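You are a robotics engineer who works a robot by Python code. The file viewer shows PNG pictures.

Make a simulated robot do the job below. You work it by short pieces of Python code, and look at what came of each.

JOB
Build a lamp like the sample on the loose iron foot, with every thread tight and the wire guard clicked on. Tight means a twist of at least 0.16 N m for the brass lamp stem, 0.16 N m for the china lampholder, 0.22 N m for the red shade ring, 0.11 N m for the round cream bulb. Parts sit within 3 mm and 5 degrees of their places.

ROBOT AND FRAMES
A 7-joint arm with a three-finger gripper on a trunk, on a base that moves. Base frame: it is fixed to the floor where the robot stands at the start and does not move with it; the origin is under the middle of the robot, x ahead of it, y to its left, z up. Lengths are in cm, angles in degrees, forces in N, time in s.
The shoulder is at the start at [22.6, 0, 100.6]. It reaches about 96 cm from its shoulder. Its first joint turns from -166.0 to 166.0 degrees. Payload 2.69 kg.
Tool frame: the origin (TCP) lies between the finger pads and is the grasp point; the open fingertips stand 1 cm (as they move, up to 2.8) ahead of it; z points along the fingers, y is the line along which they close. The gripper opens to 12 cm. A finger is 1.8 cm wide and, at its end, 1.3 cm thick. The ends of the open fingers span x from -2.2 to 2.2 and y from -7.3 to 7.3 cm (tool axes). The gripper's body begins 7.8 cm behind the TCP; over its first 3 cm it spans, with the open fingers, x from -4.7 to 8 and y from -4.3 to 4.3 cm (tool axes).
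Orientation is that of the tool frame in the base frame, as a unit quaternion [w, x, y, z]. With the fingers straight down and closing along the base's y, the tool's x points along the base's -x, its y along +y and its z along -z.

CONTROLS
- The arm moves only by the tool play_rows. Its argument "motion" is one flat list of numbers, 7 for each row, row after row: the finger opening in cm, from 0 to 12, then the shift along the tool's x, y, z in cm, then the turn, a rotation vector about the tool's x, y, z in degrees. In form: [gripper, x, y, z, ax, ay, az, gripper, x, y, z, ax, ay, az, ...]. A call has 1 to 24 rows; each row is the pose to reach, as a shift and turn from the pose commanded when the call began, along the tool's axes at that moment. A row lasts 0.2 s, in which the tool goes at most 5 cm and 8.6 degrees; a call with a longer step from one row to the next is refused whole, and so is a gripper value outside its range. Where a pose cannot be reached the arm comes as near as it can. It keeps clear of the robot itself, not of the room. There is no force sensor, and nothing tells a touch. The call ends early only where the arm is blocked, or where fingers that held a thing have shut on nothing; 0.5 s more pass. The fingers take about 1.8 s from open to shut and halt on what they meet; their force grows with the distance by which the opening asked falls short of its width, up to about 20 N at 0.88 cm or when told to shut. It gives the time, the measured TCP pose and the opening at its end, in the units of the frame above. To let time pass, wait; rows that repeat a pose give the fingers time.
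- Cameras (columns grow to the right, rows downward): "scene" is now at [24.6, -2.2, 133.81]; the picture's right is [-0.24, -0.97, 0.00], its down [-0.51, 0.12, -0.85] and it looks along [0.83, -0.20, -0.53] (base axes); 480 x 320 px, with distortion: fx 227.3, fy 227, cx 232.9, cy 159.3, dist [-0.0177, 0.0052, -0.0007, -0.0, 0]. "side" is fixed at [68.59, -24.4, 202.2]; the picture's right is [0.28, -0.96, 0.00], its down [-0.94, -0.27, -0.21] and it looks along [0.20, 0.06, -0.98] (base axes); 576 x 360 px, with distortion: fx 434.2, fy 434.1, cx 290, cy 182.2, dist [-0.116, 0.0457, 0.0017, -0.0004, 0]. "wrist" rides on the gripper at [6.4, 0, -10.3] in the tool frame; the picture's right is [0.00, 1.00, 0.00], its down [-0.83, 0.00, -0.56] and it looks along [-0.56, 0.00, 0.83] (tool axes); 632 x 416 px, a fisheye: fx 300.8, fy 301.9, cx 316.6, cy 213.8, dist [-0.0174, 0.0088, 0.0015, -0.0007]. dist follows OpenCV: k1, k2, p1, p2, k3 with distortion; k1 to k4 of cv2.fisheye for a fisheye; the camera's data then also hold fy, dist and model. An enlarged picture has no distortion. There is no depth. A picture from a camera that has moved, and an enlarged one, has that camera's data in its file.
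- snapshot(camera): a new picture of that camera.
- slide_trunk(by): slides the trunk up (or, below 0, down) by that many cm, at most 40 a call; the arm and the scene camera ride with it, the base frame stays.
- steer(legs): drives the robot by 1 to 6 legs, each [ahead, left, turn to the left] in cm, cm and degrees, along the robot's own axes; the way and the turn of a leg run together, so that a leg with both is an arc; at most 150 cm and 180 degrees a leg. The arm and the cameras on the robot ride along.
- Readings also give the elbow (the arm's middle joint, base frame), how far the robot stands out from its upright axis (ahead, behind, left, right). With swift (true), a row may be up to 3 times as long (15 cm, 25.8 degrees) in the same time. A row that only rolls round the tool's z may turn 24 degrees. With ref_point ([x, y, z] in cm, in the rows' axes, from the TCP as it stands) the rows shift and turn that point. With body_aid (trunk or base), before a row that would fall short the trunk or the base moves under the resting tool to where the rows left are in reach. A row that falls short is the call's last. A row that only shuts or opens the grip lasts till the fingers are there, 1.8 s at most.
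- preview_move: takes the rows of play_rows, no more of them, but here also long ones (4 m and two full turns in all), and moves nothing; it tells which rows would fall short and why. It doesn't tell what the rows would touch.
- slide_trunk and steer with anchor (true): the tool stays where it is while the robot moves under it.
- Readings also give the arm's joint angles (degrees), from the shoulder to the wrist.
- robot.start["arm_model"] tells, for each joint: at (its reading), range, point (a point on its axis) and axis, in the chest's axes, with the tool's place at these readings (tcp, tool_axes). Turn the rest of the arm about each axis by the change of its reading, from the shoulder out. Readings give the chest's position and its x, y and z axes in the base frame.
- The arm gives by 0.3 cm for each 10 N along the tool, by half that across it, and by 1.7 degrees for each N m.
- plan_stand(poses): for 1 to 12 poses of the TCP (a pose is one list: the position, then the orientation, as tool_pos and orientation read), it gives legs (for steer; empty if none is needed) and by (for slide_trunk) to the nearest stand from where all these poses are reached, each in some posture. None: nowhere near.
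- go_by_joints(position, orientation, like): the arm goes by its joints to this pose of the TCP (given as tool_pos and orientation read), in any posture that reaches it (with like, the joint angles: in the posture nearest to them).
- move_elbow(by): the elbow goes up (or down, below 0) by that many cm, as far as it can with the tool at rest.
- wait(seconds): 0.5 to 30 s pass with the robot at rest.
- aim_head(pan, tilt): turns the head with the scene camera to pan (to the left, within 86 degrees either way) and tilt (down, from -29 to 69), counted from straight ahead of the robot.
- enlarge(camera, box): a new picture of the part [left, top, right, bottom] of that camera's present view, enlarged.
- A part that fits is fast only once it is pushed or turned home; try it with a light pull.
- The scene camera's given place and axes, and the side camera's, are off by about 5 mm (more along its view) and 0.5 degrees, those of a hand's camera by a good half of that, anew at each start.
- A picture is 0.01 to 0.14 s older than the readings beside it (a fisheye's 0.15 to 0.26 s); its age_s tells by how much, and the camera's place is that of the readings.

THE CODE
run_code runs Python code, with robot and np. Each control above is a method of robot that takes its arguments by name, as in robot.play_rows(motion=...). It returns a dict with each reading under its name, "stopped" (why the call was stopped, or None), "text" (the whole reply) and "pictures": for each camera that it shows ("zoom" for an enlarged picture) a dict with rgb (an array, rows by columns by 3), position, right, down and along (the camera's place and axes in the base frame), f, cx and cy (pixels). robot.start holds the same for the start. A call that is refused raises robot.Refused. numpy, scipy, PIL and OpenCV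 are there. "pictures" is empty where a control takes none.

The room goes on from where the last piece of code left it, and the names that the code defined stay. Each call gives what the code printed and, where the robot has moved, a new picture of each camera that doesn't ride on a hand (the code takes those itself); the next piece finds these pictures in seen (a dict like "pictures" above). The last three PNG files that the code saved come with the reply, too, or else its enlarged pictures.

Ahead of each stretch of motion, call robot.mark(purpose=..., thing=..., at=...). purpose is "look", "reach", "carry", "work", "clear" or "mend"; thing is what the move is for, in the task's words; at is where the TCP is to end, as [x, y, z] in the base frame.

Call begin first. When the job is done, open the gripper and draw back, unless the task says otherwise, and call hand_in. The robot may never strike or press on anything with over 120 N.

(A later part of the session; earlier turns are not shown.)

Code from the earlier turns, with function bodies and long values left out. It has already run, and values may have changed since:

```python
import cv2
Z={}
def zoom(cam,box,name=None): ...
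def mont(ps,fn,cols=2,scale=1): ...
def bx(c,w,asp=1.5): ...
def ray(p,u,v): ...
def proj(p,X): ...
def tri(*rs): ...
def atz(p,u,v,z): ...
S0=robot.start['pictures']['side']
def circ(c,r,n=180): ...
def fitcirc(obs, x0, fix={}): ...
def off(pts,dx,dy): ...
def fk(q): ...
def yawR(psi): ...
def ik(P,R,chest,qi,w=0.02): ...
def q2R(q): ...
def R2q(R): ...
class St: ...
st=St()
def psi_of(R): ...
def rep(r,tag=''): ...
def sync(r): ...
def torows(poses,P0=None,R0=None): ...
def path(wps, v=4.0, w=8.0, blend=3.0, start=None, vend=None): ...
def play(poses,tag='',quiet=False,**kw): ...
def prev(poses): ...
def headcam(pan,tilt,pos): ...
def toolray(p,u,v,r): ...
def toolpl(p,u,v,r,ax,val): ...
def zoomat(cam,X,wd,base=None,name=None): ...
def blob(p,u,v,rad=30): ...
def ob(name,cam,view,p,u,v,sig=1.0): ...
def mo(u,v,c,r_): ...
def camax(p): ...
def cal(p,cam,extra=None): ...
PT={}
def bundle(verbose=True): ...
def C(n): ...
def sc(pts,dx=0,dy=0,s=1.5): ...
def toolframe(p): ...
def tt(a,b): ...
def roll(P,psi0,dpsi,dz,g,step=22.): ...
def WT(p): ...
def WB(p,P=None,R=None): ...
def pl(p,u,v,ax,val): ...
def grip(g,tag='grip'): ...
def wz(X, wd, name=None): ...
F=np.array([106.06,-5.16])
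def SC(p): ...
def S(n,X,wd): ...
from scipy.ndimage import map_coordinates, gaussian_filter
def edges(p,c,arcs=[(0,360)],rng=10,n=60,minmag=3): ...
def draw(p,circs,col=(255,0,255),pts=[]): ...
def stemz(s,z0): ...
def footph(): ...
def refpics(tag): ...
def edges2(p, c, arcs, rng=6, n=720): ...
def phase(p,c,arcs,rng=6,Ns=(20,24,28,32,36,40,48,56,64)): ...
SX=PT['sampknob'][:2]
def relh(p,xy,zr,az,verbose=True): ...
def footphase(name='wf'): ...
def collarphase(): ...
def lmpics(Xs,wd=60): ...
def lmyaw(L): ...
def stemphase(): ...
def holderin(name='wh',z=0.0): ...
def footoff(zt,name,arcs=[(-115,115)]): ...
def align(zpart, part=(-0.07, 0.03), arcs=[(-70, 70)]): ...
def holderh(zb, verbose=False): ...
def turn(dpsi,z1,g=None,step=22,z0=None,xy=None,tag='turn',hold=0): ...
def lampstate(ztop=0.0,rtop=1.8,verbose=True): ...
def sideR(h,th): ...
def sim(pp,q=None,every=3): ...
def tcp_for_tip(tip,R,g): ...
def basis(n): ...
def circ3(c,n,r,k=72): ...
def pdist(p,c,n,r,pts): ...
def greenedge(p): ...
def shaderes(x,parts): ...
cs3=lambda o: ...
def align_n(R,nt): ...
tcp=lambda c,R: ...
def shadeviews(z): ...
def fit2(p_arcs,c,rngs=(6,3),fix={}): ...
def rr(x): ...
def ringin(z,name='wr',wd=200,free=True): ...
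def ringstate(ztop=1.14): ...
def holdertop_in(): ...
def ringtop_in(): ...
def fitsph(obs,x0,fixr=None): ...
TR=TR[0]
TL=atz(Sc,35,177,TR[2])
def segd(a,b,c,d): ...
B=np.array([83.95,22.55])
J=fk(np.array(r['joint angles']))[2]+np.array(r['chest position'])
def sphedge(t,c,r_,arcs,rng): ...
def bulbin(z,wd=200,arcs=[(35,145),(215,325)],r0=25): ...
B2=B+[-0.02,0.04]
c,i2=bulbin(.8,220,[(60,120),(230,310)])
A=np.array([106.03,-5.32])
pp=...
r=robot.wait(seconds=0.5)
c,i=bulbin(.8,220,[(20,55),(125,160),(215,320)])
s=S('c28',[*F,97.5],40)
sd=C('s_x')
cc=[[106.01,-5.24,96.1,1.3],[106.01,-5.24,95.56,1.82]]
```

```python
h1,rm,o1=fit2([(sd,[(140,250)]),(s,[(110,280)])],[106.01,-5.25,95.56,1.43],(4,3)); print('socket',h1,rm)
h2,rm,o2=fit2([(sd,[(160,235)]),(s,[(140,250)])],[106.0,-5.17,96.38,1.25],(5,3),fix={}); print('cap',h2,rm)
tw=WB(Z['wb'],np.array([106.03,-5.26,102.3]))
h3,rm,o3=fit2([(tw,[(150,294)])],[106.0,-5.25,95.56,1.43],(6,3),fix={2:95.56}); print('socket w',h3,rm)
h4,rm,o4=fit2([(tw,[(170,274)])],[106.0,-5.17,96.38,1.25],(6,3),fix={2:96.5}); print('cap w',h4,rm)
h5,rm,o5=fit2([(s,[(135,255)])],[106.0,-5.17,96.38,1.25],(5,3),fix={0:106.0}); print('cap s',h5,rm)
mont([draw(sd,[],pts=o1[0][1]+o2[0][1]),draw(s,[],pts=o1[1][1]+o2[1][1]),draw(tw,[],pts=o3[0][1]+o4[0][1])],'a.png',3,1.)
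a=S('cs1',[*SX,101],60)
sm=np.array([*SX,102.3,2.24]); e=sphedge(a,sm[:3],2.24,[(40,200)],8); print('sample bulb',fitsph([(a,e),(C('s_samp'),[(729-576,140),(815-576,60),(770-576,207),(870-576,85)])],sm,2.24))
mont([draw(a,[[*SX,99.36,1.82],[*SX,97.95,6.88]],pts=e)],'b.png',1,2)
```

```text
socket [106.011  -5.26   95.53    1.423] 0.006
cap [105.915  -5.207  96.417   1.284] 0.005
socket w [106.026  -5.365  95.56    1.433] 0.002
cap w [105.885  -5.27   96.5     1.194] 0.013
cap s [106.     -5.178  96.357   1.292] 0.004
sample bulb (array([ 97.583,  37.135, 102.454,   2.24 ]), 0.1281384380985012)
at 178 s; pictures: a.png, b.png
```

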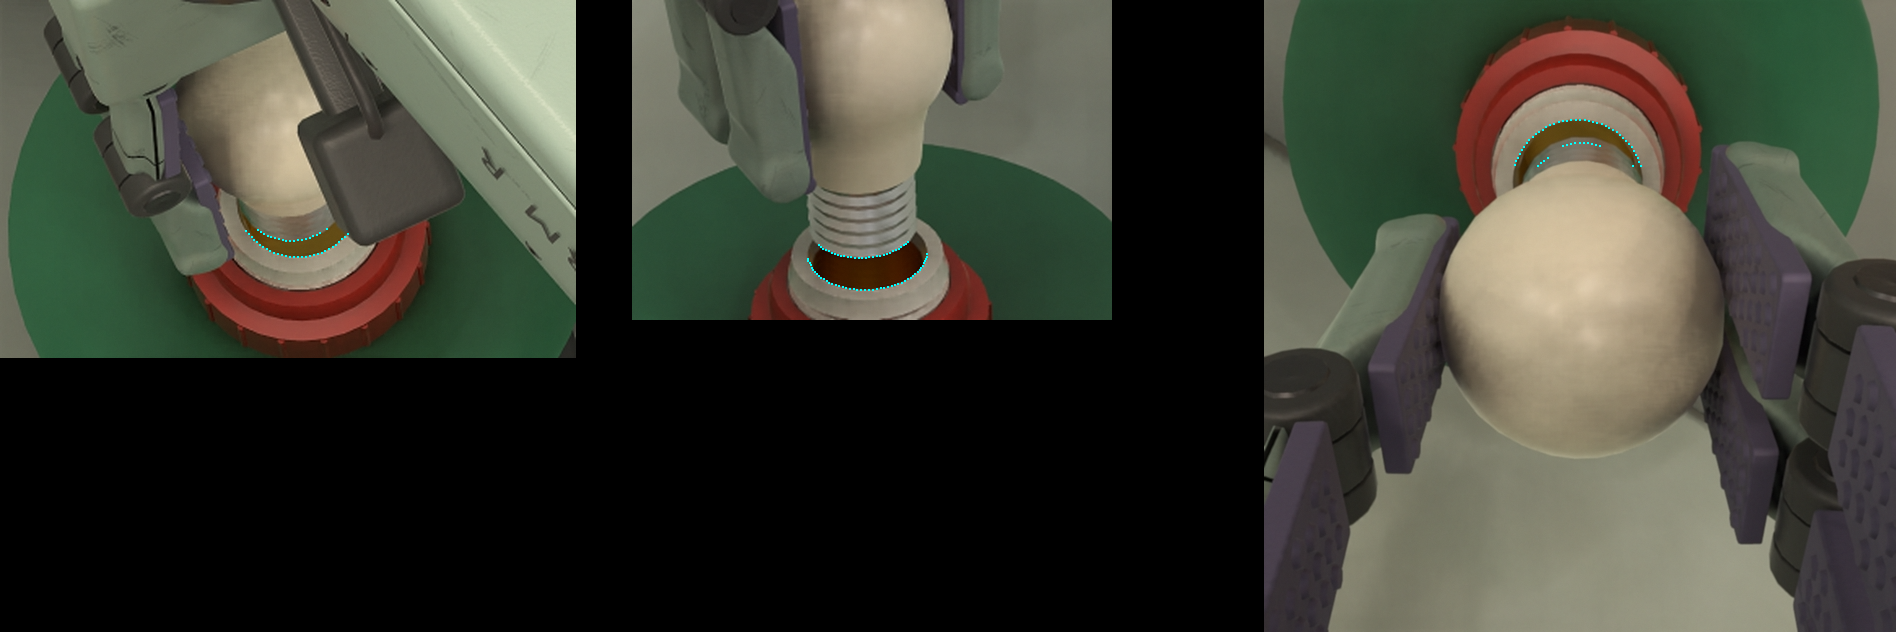

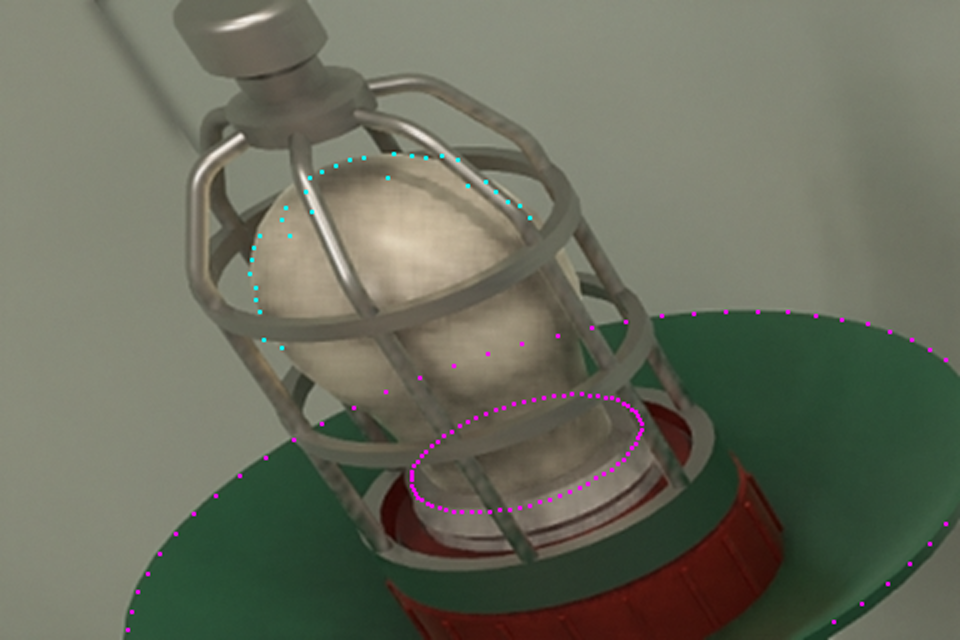

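```python
A=A+[0.06,-0.045]
r=play([(np.array([*A,z]),yawR(222),3.7) for z in (102.0,101.65,101.3,101.0,100.8,100.8)])
for z in (100.35,100.0):
    if r['tool_pos'][2]-st.P[2]<0.2:
        r=play([(np.array([*A,zz]),yawR(222),3.7) for zz in ((z+st.P[2])/2,z,z,z)])
def bulbstate(zb=.85):
    c,i=bulbin(zb,220,[(20,55),(125,160),(215,320)],12)
    zt=st.last['tool_pos'][2]-94.1
    wz([0,0,zt+.5],320,'wsh'); t=WT(Z['wsh']); c1=np.array([0,0,zt,6.88])
    for rng in (12,4):
        e=edges2(t,c1,[(-105,105)],rng,120); c1,rm=fitcirc([(t,e)],c1,{3:6.88})
    N,amp,ph=phase(t,c1,[(-100,100)],4,[48])
    print('shade',c1[:3],round(rm,3),'ph',round(float((psi_of(st.R)-ph)%7.5),2),'bulb over rim %.3f'%(c1[2]-c[2]))
    return [i,cv2.resize(S('c29',[*F,97],40)['rgb'],None,fx=1.3,fy=1.3)]
mont(bulbstate(),'a.png',2)
```

```text
t 179.7 P [106.09  -5.23 100.93] dP [0.    0.135 0.13 ] psi -138.16 dR [-0.23   0.28  -0.164] open 4.34 q [26.9, 106.1, -76.7, 82.6, -75.2, 105.0, -162.2] 
 t 180.6 P [106.1   -5.26 100.54] dP [0.01  0.105 0.19 ] psi -138.16 dR [-0.123  0.321 -0.164] open 4.34 q [27.0, 105.7, -76.9, 83.0, -75.5, 104.7, -162.1] 
 t 181.5 P [106.07  -5.26 100.54] dP [-0.02   0.105  0.54 ] psi -138.16 dR [-0.214 -0.082 -0.164] open 4.34 q [27.1, 105.7, -76.9, 83.1, -75.6, 104.6, -162.0] 
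bulb in tool [0.064 0.014 0.894] 0.012
shade [0.074 0.068 6.4  ] 0.011 ph 0.51 bulb over rim 5.506
at 182 s; pictures: scene, side, a.png
```

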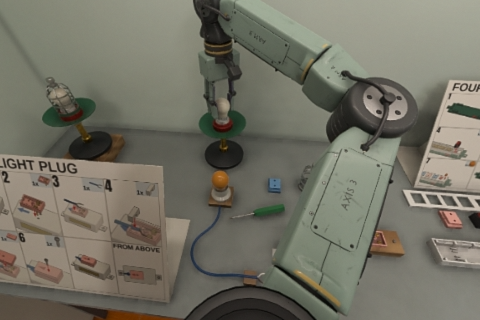

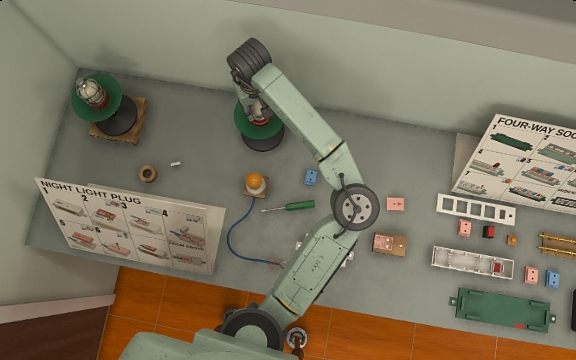

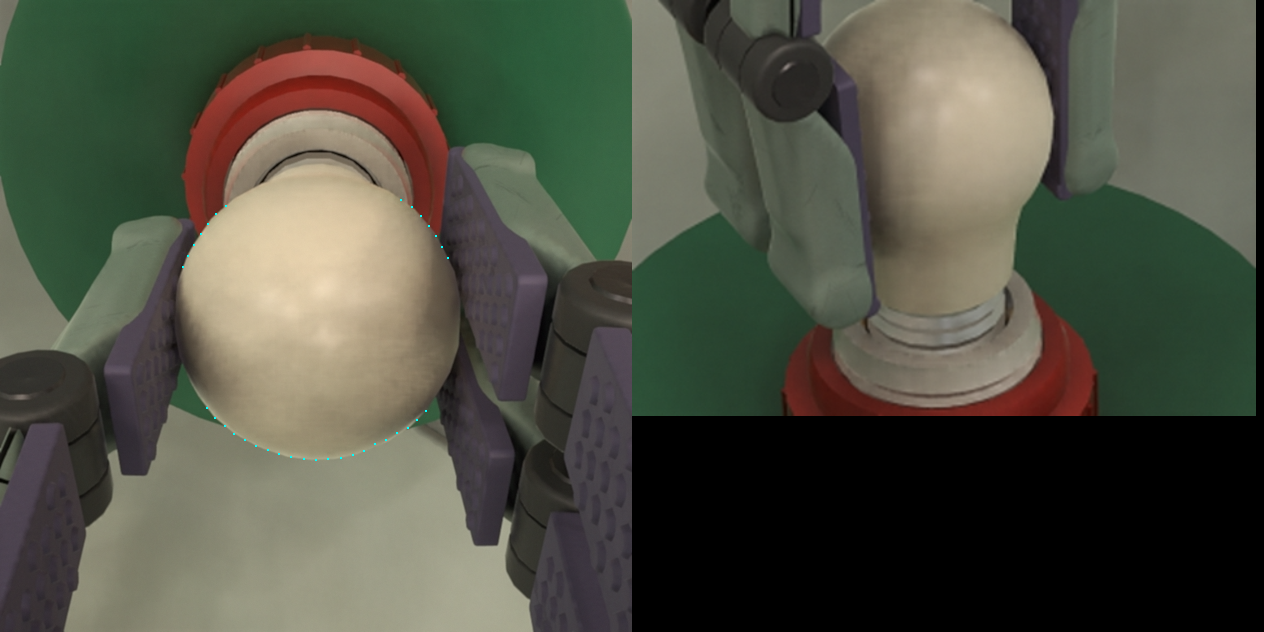

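```python
robot.mark(purpose='work',thing='round cream bulb',at=[106.03,-5.3,99.45])
r=turn(-328,100.0,z0=100.28,xy=[106.03,-5.31],hold=1)
mont(bulbstate(),'a.png',2)
```

```text
Traceback (most recent call last):
  File "code79", line 3, in <module>
    r=turn(-328,100.0,z0=100.28,xy=[106.03,-5.31],hold=1)
  File "code49", line 9, in turn
    return play(pp+pp[-1:]*hold,tag)
  File "code7", line 51, in play
    r=robot.play_rows(motion=torows(ch),**kw)
Refused: row 1 steps farther than a row can; nothing moved
at 182 s; pictures: scene, side
```

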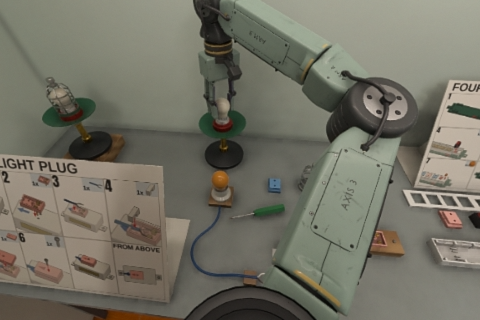

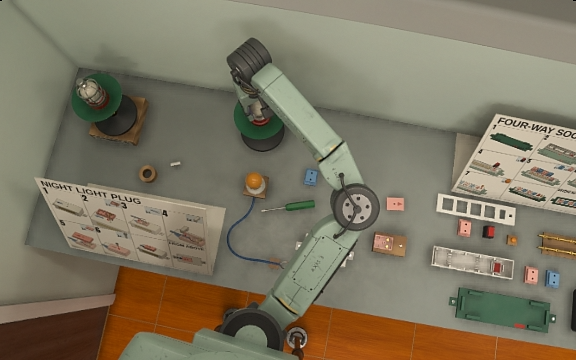

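```python
pp=[(np.array([106.06,-5.34,100.28]),yawR(216),3.7)]+roll([106.03,-5.31,100.28],216,-322,-0.28,3.7,22)
r=play(pp+pp[-1:])
mont(bulbstate(),'a.png',2)
```

```text
t 185.3 P [106.03  -5.19 100.03] dP [0.   0.12 0.03] psi -106.01 dR [-0.069  0.091 -0.008] open 4.34 q [28.6, 114.4, -86.6, 83.5, -66.1, 95.8, 162.9] 
bulb in tool [0.076 0.019 0.869] 0.021
shade [0.043 0.036 6.161] 0.02 ph 7.43 bulb over rim 5.292
at 185 s; pictures: scene, side, a.png
```

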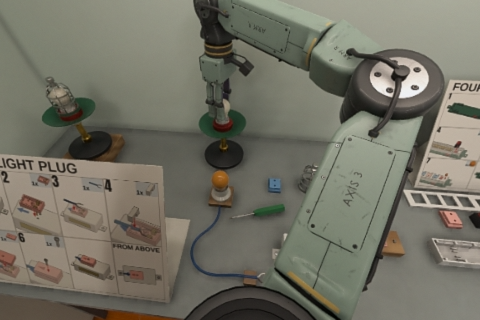

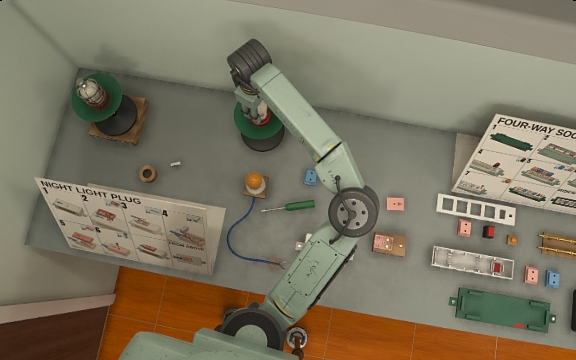

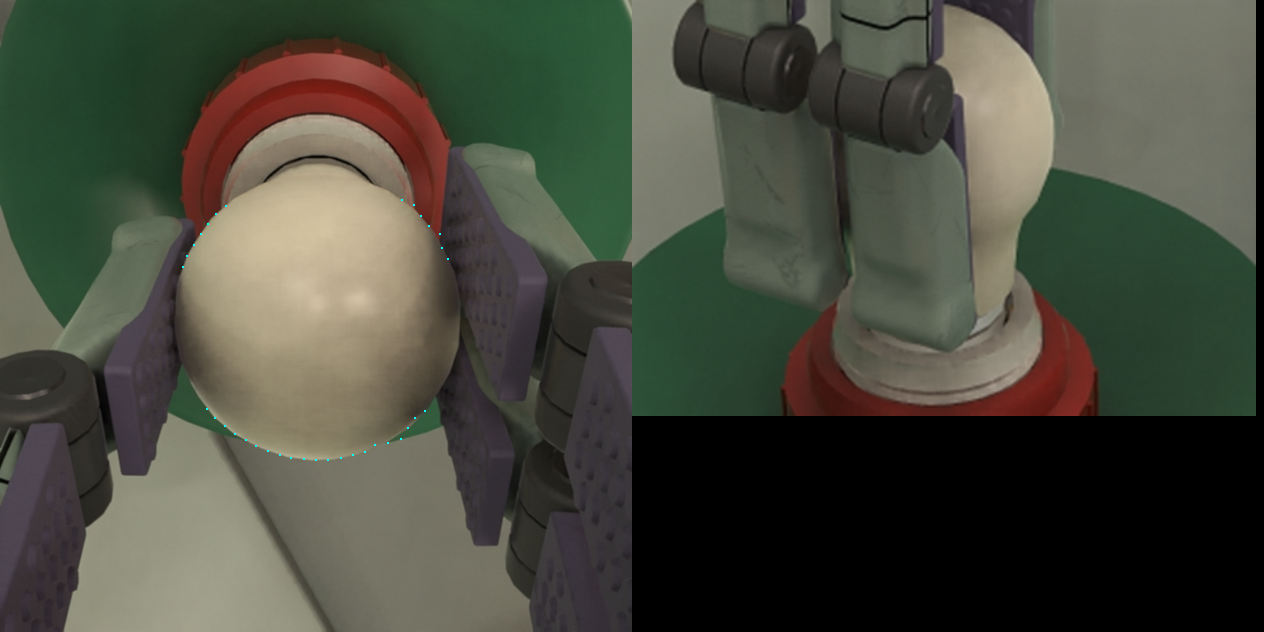

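```python
grip(5.7,'open')
r=turn(328,100.1,step=23.5,tag='back')
grip(3.7)
ims=bulbstate()
r=turn(-328,99.73,z0=100.04,hold=1)
ims+=bulbstate()
mont(ims,'a.png',2)
```

```text
open t 186.1 P [106.02  -5.18 100.03] dP [-0.01  0.13  0.03] psi -106.01 dR [-0.069  0.091 -0.008] open 5.74 q [28.6, 114.4, -86.7, 83.5, -66.1, 95.8, 163.0] 
back t 189.5 P [105.98  -5.22 100.06] dP [-0.05  0.09 -0.04] psi -138.06 dR [-0.296  0.132 -0.057] open 5.74 q [27.2, 105.6, -77.1, 83.5, -75.5, 104.4, -162.1] 
grip t 190.6 P [106.02  -5.41 100.14] dP [-0.01 -0.1   0.04] psi -137.91 dR [-0.041  0.107  0.091] open 4.34 q [27.3, 105.6, -77.1, 83.4, -75.4, 104.4, -162.3] 
bulb in tool [0.    0.025 0.951] 0.018
shade [0.004 0.064 6.146] 0.013 ph 0.12 bulb over rim 5.195
turn t 194.1 P [106.09  -5.47  99.82] dP [ 0.06 -0.16  0.09] psi -106.26 dR [-0.092 -0.069 -0.26 ] open 4.34 q [28.7, 114.8, -87.4, 83.7, -65.6, 95.1, 163.0] 
bulb in tool [-0.003  0.025  0.944] 0.007
shade [-0.017  0.045  5.903] 0.023 ph 4.38 bulb over rim 4.959
at 194 s; pictures: scene, side, a.png
```

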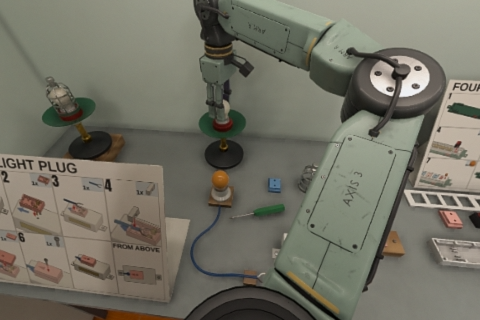

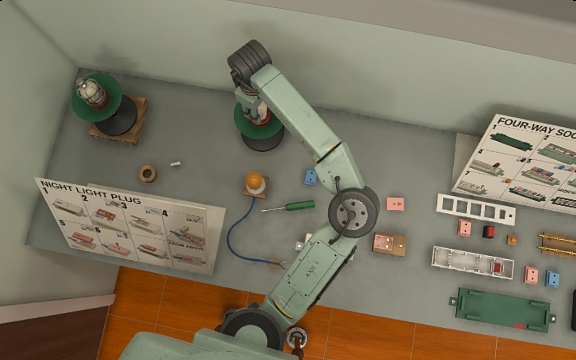

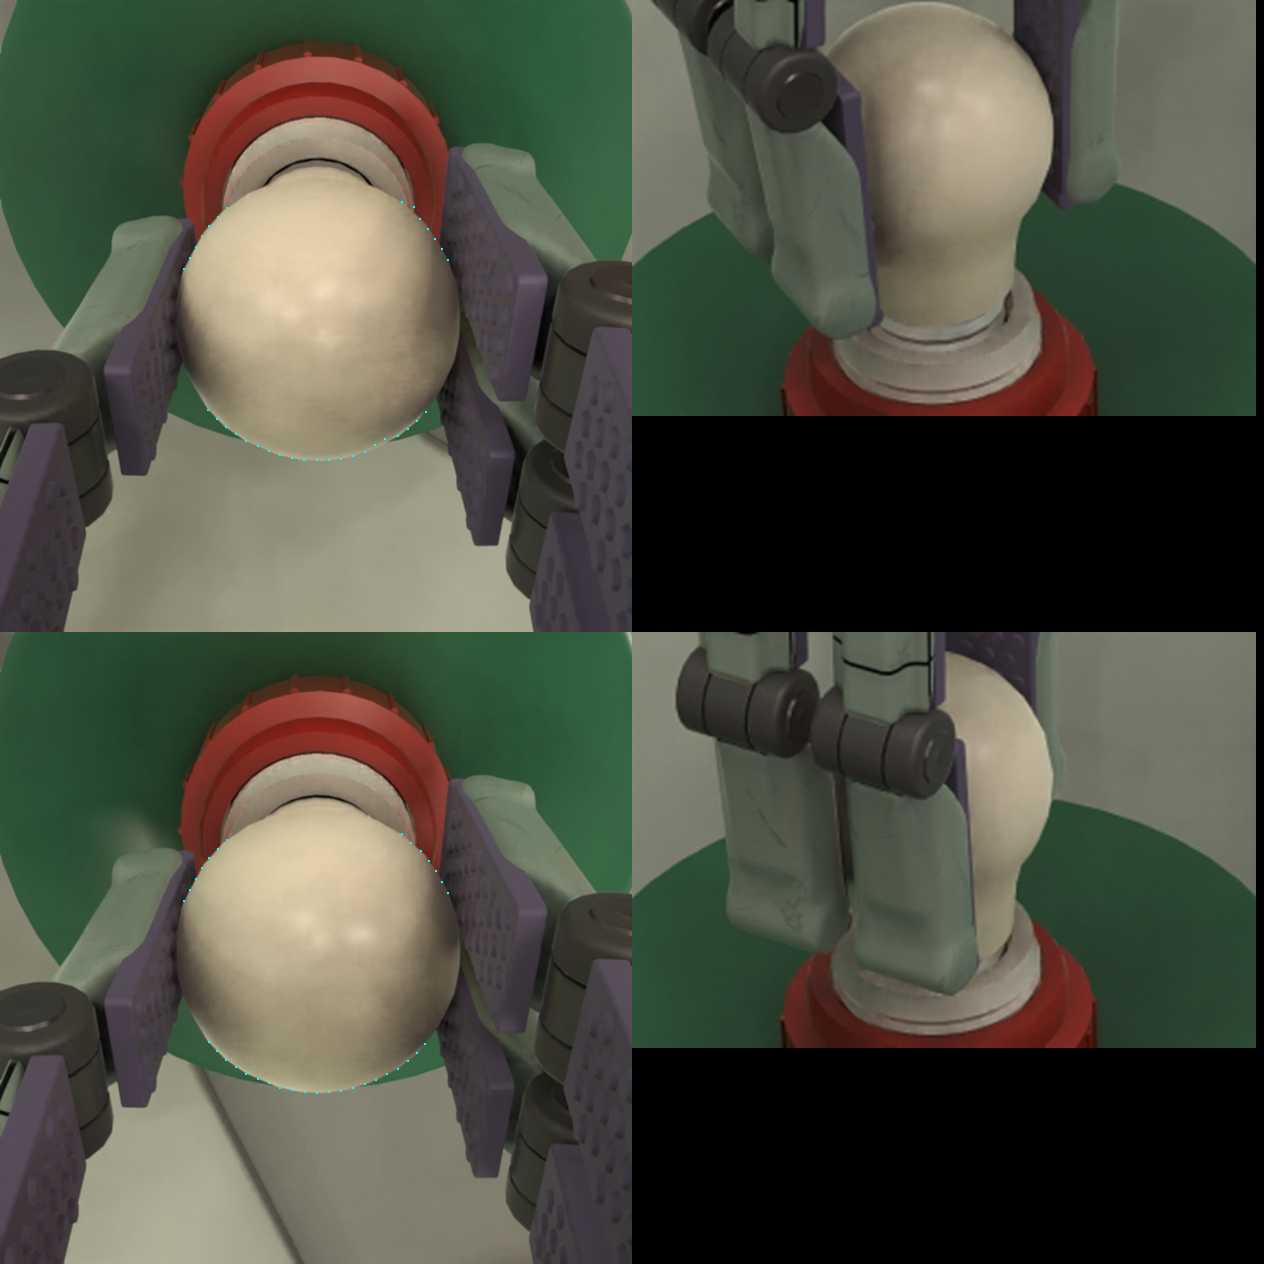

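```python
grip(5.7,'open')
r=turn(328,99.77,step=23.5,tag='back')
grip(3.7)
ims=bulbstate()
r=turn(-328,99.40,z0=99.71,hold=2)
ims+=bulbstate()
mont(ims,'a.png',2)
```

```text
open t 194.7 P [106.03  -5.21  99.87] dP [0.   0.1  0.14] psi -106.26 dR [-0.16   0.023 -0.26 ] open 5.72 q [28.7, 114.8, -87.4, 83.8, -65.5, 95.0, 163.1] 
back t 198.1 P [106.03  -5.22  99.84] dP [0.   0.09 0.07] psi -137.91 dR [-0.041  0.107  0.091] open 5.72 q [27.4, 105.5, -77.4, 83.9, -75.5, 103.8, -162.1] 
grip t 199.6 P [106.26  -5.33  99.83] dP [ 0.23 -0.02  0.06] psi -137.91 dR [-0.041  0.107  0.091] open 4.33 q [27.4, 105.5, -77.4, 83.8, -75.5, 103.8, -162.1] 
bulb in tool [0.045 0.03  0.886] 0.006
shade [0.073 0.066 5.743] 0.011 ph 0.14 bulb over rim 4.857
turn t 203.5 P [106.17  -5.31  99.46] dP [0.14 0.   0.06] psi -105.85 dR [-0.138  0.183  0.152] open 4.35 q [28.7, 114.2, -87.2, 84.1, -66.1, 95.1, 162.9] 
bulb in tool [0.079 0.023 0.798] 0.008
shade [0.041 0.034 5.494] 0.023 ph 6.97 bulb over rim 4.695
at 204 s; pictures: scene, side, a.png
```

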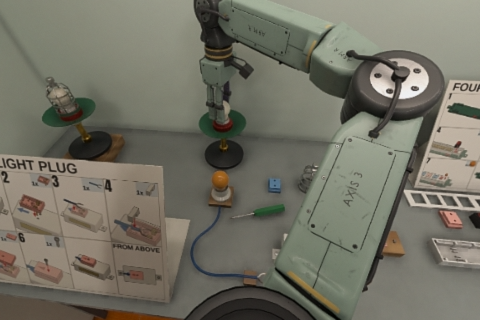

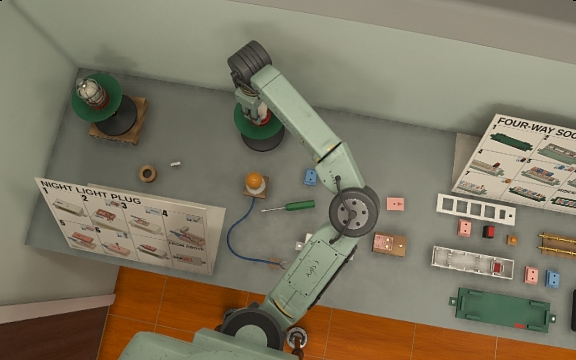

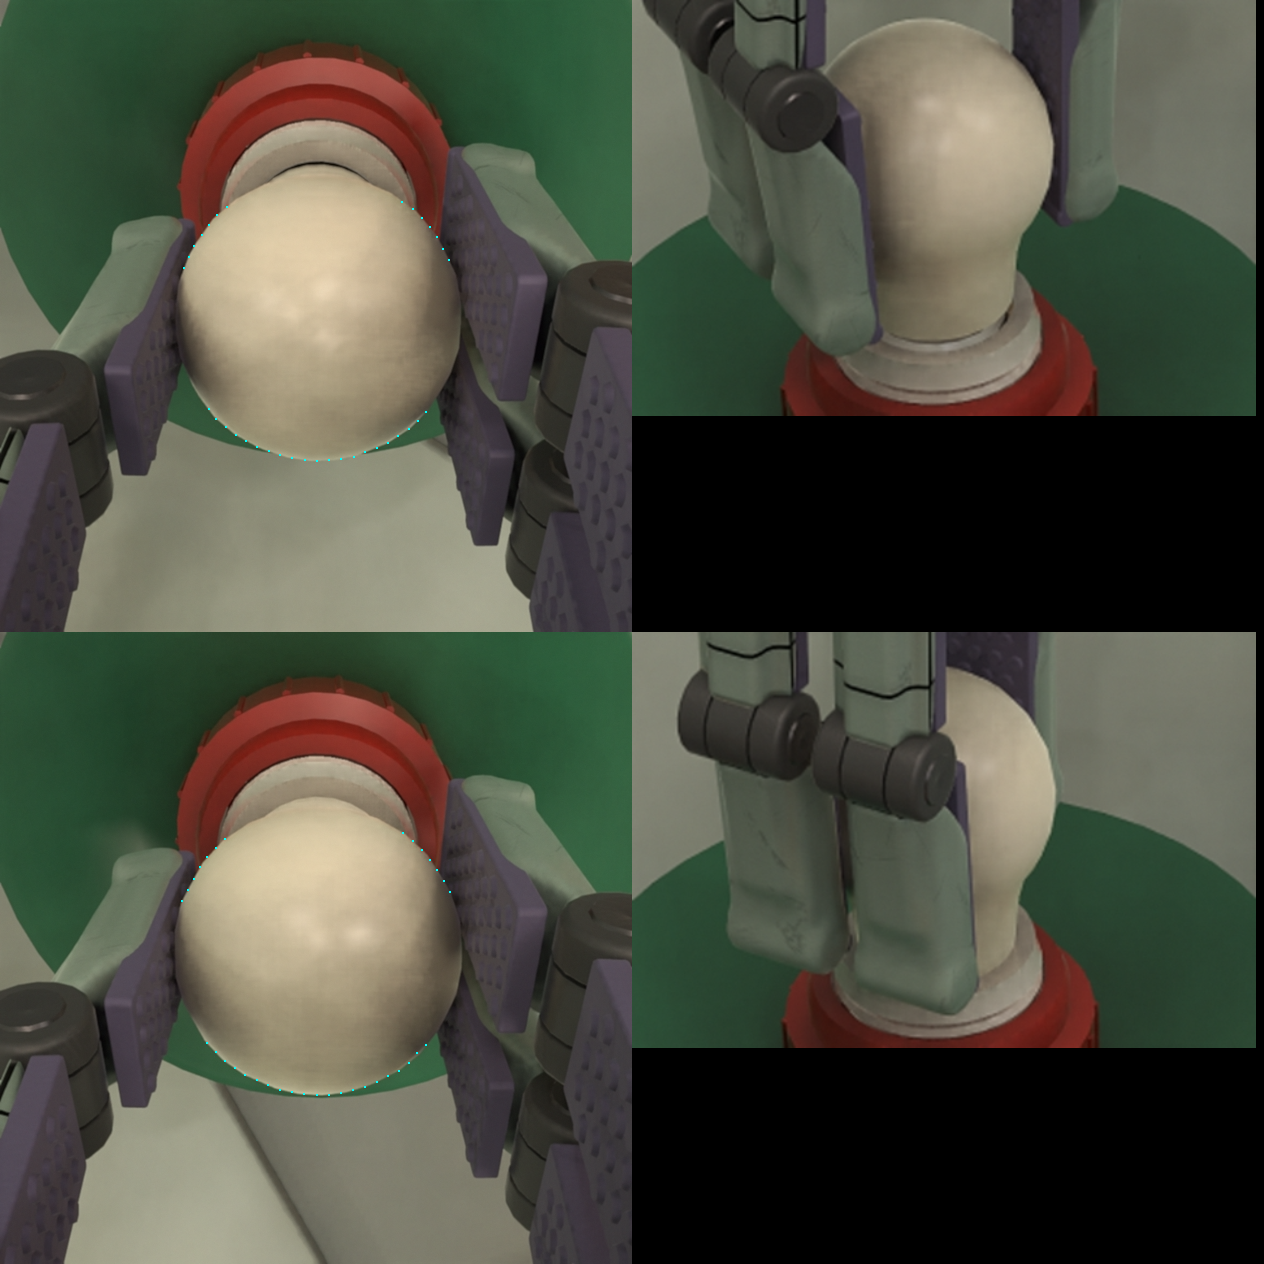

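```python
r=turn(-5,99.40,step=2.5,hold=3)
ims=bulbstate(.8)
L=lmpics([[91.5,-4.9,81.2],[89.3,16.5,80.5]],70)
r=grip(5.8,'open')
r=robot.wait(seconds=0.5); rep(r)
print(lmyaw(L))
ims+=bulbstate(.8)
mont(ims+[l[2] for l in L],'a.png',3,.9)
```

```text
turn t 204.6 P [106.19  -5.31  99.45] dP [0.16 0.   0.05] psi -110.46 dR [-0.224  0.124  0.543] open 4.32 q [28.7, 114.6, -87.8, 84.0, -65.6, 94.6, 167.3] 
bulb in tool [0.075 0.031 0.783] 0.007
shade [0.047 0.055 5.454] 0.021 ph 6.56 bulb over rim 4.671
open t 205.4 P [106.19  -5.31  99.45] dP [0.16 0.   0.05] psi -110.94 dR [-0.224  0.124  0.064] open 5.8 q [28.7, 114.7, -87.9, 84.0, -65.6, 94.6, 167.8] 
 t 205.9 P [106.19  -5.31  99.46] dP [0.16 0.   0.06] psi -110.94 dR [-0.224  0.124  0.064] open 5.8 q [28.7, 114.7, -87.9, 84.0, -65.6, 94.6, 167.8] 
('tool turned clockwise by 0.535 deg', array([ 0.009, -0.133]), array([-0.19 , -0.154]))
bulb in tool [0.074 0.02  0.785] 0.006
shade [0.051 0.044 5.471] 0.022 ph 7.19 bulb over rim 4.686
at 206 s; pictures: scene, side, a.png
```

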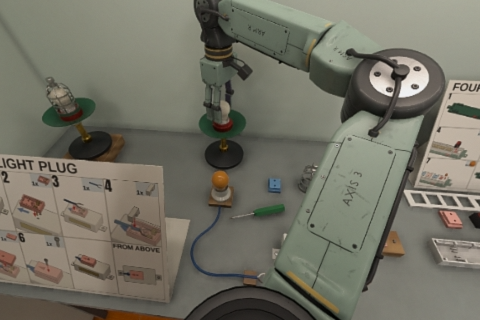

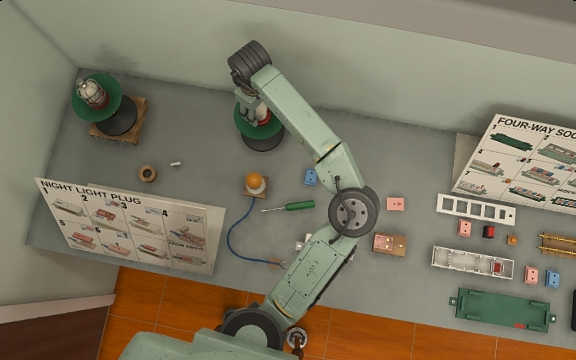

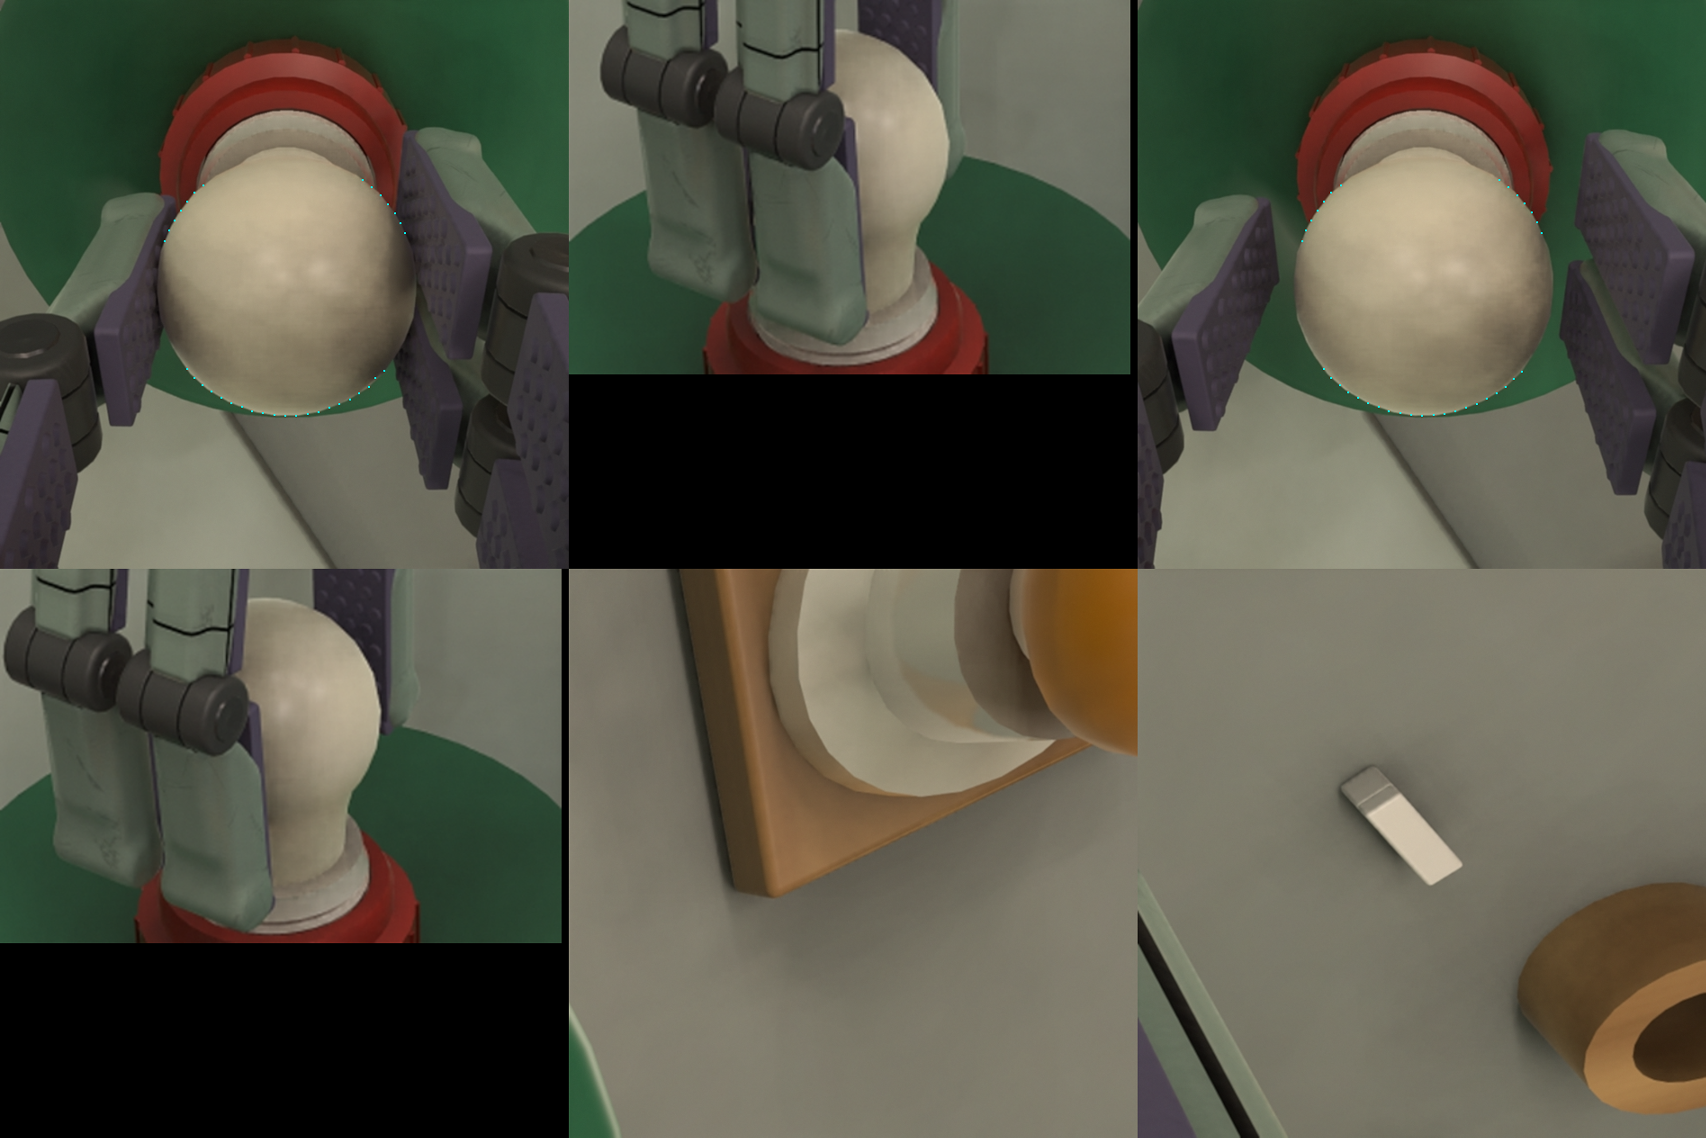

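```python
G=PT['guardtop'][:2]
g0=C('sc_guard'); gw=C('w2_guard')
cc=[[*G,89.86,.7],[*G,89.05,.8],[*G,88.4,1.0],[*G,85.6,2.75],[*G,83.3,2.75],[*G,80.9,2.82],[*G,80.05,2.82]]
im=cv2.resize(g0['rgb'][80:290,60:270],None,fx=4,fy=4,interpolation=cv2.INTER_CUBIC)
g4=dict(g0,rgb=im,f=g0['f']*4,cx=(g0['cx']-60+.5)*4-.5,cy=(g0['cy']-80+.5)*4-.5)
mont([draw(g4,cc),draw(gw,cc)],'a.png',2)
Rg2=yawR(-125)
pp=path([([106.05,-5.3,104.5],yawR(-111),5.8,1.8),([100,-27,101],Rg2,3.8,3.5),([*G,96],Rg2,3.4,2.5),([*G,91.4],Rg2,3.4,1.5)])
p2=path([([*G,93],Rg2,.6,1),([101,-23,110],Rg2,.6,3),([105.5,-7,113.3],Rg2,.6,3),([106.05,-5.3,113],Rg2,.6,1),([106.05,-5.3,105.4],Rg2,.6,2)],start=pp[-1])
prev(pp); prev(pp+p2); q=sim(pp); q=sim(p2,q)
```

```text
every row is in reach
would fall short: row 19, 20, 21, 22, 23, 24 (row 19: joint 2, 7 at its end (1 is at the shoulder); short by 1.1 cm and 0.0 degrees; another posture of the arm reaches the last pose; with body_aid the robot looks for a place from which the rows are in reach)
0 [106.   -5.3 100.3] [ 29. 115. -87.  84. -65.  95. 168.] 0.0 elbow [ 84. -33. 119.] wrist [106.  -5. 124.]
3 [105.5  -7.2 104.1] [ 31. 118. -85.  82. -63.  98. 167.] 0.0 elbow [ 82. -34. 121.] wrist [106.  -7. 128.]
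6 [102.9 -16.8 102.7] [ 48. 117. -81.  94. -62.  96. 168.] 0.0 elbow [ 78. -42. 121.] wrist [103. -17. 126.]
9 [100.2 -26.2 100.9] [ 62. 115. -79. 100. -63.  95. 167.] 0.0 elbow [ 72. -48. 119.] wrist [100. -26. 124.]
12 [ 98.7 -31.7  96.5] [ 70. 111. -81. 105. -67.  93. 163.] 0.0 elbow [ 68. -51. 117.] wrist [ 99. -32. 120.]
15 [ 98.5 -32.5  92.1] [ 71. 108. -85. 108. -71.  89. 163.] 0.0 elbow [ 68. -52. 115.] wrist [ 99. -32. 116.]
16 [ 98.5 -32.5  91.4] [ 71. 107. -85. 108. -72.  89. 163.] 0.0 elbow [ 68. -52. 115.] wrist [ 99. -32. 115.]
0 [ 98.5 -32.5  91.8] [ 71. 108. -85. 108. -72.  89. 163.] 0.0 elbow [ 68. -52. 115.] wrist [ 99. -32. 115.]
3 [ 99.  -30.5  96.5] [ 68. 111. -81. 105. -67.  93. 164.] 0.0 elbow [ 69. -51. 117.] wrist [ 99. -31. 120.]
6 [100.2 -26.2 104.3] [ 62. 117. -77.  97. -61.  98. 166.] 0.0 elbow [ 71. -47. 121.] wrist [100. -26. 128.]
9 [101.6 -20.8 110.5] [ 52. 123. -76.  87. -57. 103. 168.] 0.0 elbow [ 74. -42. 124.] wrist [102. -21. 134.]
12 [104.  -12.3 112.2] [ 37. 124. -80.  76. -58. 106. 172.] 0.71 elbow [ 79. -36. 124.] wrist [104. -12. 136.]
15 [105.8  -6.  113.1] [ 23. 124. -85.  64. -60. 108. 172.] 1.48 elbow [ 82. -29. 124.] wrist [106.  -6. 137.]
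18 [106.   -5.3 108.4] [ 24. 124. -91.  69. -57. 101. 172.] 2.06 elbow [ 82. -30. 124.] wrist [106.  -5. 132.]
20 [106.   -5.3 105.4] [ 25. 124. -94.  73. -56.  96. 172.] 2.3 elbow [ 82. -31. 123.] wrist [106.  -5. 129.]
at 206 s; pictures: scene, side, a.png
```

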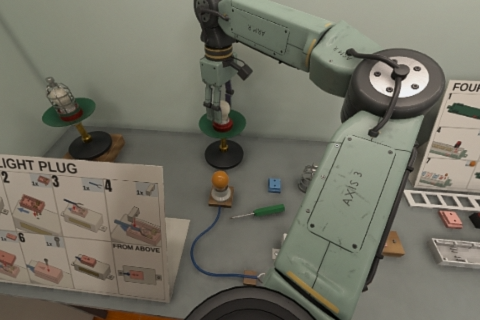

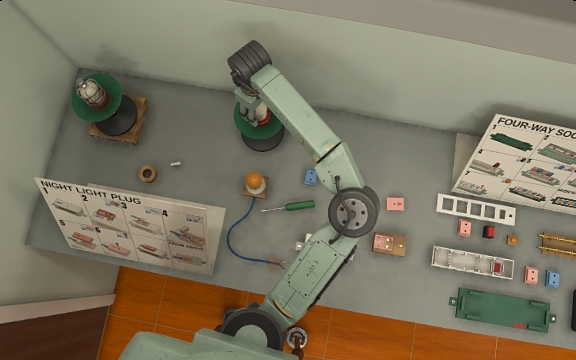

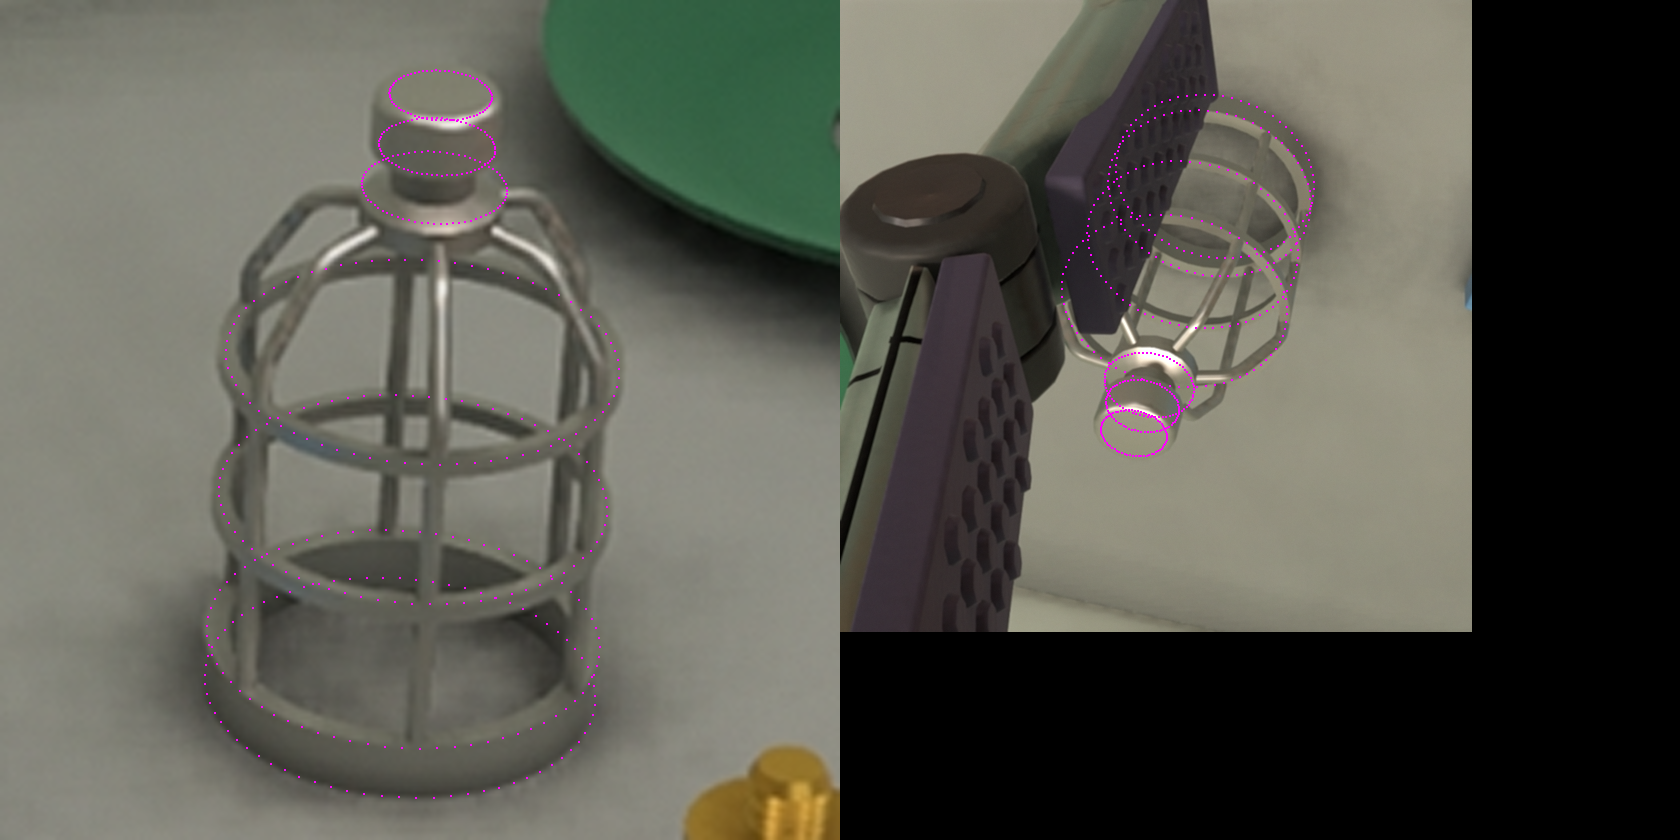

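```python
Rg2=yawR(-75)
G2=G+[0.0,-0.05]
pp=path([([106.05,-5.3,104.6],yawR(-108),5.8,1.6),([100,-27,101],Rg2,3.8,3.5),([*G2,96],Rg2,3.4,2.5),([*G2,91.3],Rg2,3.4,1.4)])
p2=path([([*G,93],Rg2,.6,1),([101,-23,110],Rg2,.6,3),([105.5,-7,113.3],Rg2,.6,3),([106.05,-5.3,113],Rg2,.6,1),([106.05,-5.3,105.4],Rg2,.6,2)],start=pp[-1])
tx=robot.preview_move(motion=torows((pp+p2)[::2]))['text']; print(tx)
assert 'every' in tx
robot.mark(purpose='reach',thing='wire guard',at=[98.51,-32.52,91.3])
r=play(pp+pp[-1:]*2)
wz([0,0,5],200,'wg'); s=S('c30',[*G,87],70)
cs=[[0,0,1.55,.75],[0,0,5.8,2.8],[0,0,10.5,2.82]]
mont([draw(WT(Z['wg']),cs),draw(s,cc[:3])],'a.png',2,1.3)
lamp=S('c31',[*F,96],62); zoomat('side',[*F,96],64,S0,'s_lamp')
mont([lamp,Z['s_lamp']],'b.png',2,1.6)
```

```text
every row is in reach
 t 210.0 P [ 98.46 -32.65  91.39] dP [-0.05  -0.127  0.09 ] psi -74.89 dR [-0.091  0.07   0.114] open 3.45 q [70.1, 100.7, -80.6, 108.4, -76.9, 95.4, 114.8]
at 210 s; pictures: scene, side, a.png, b.png
```

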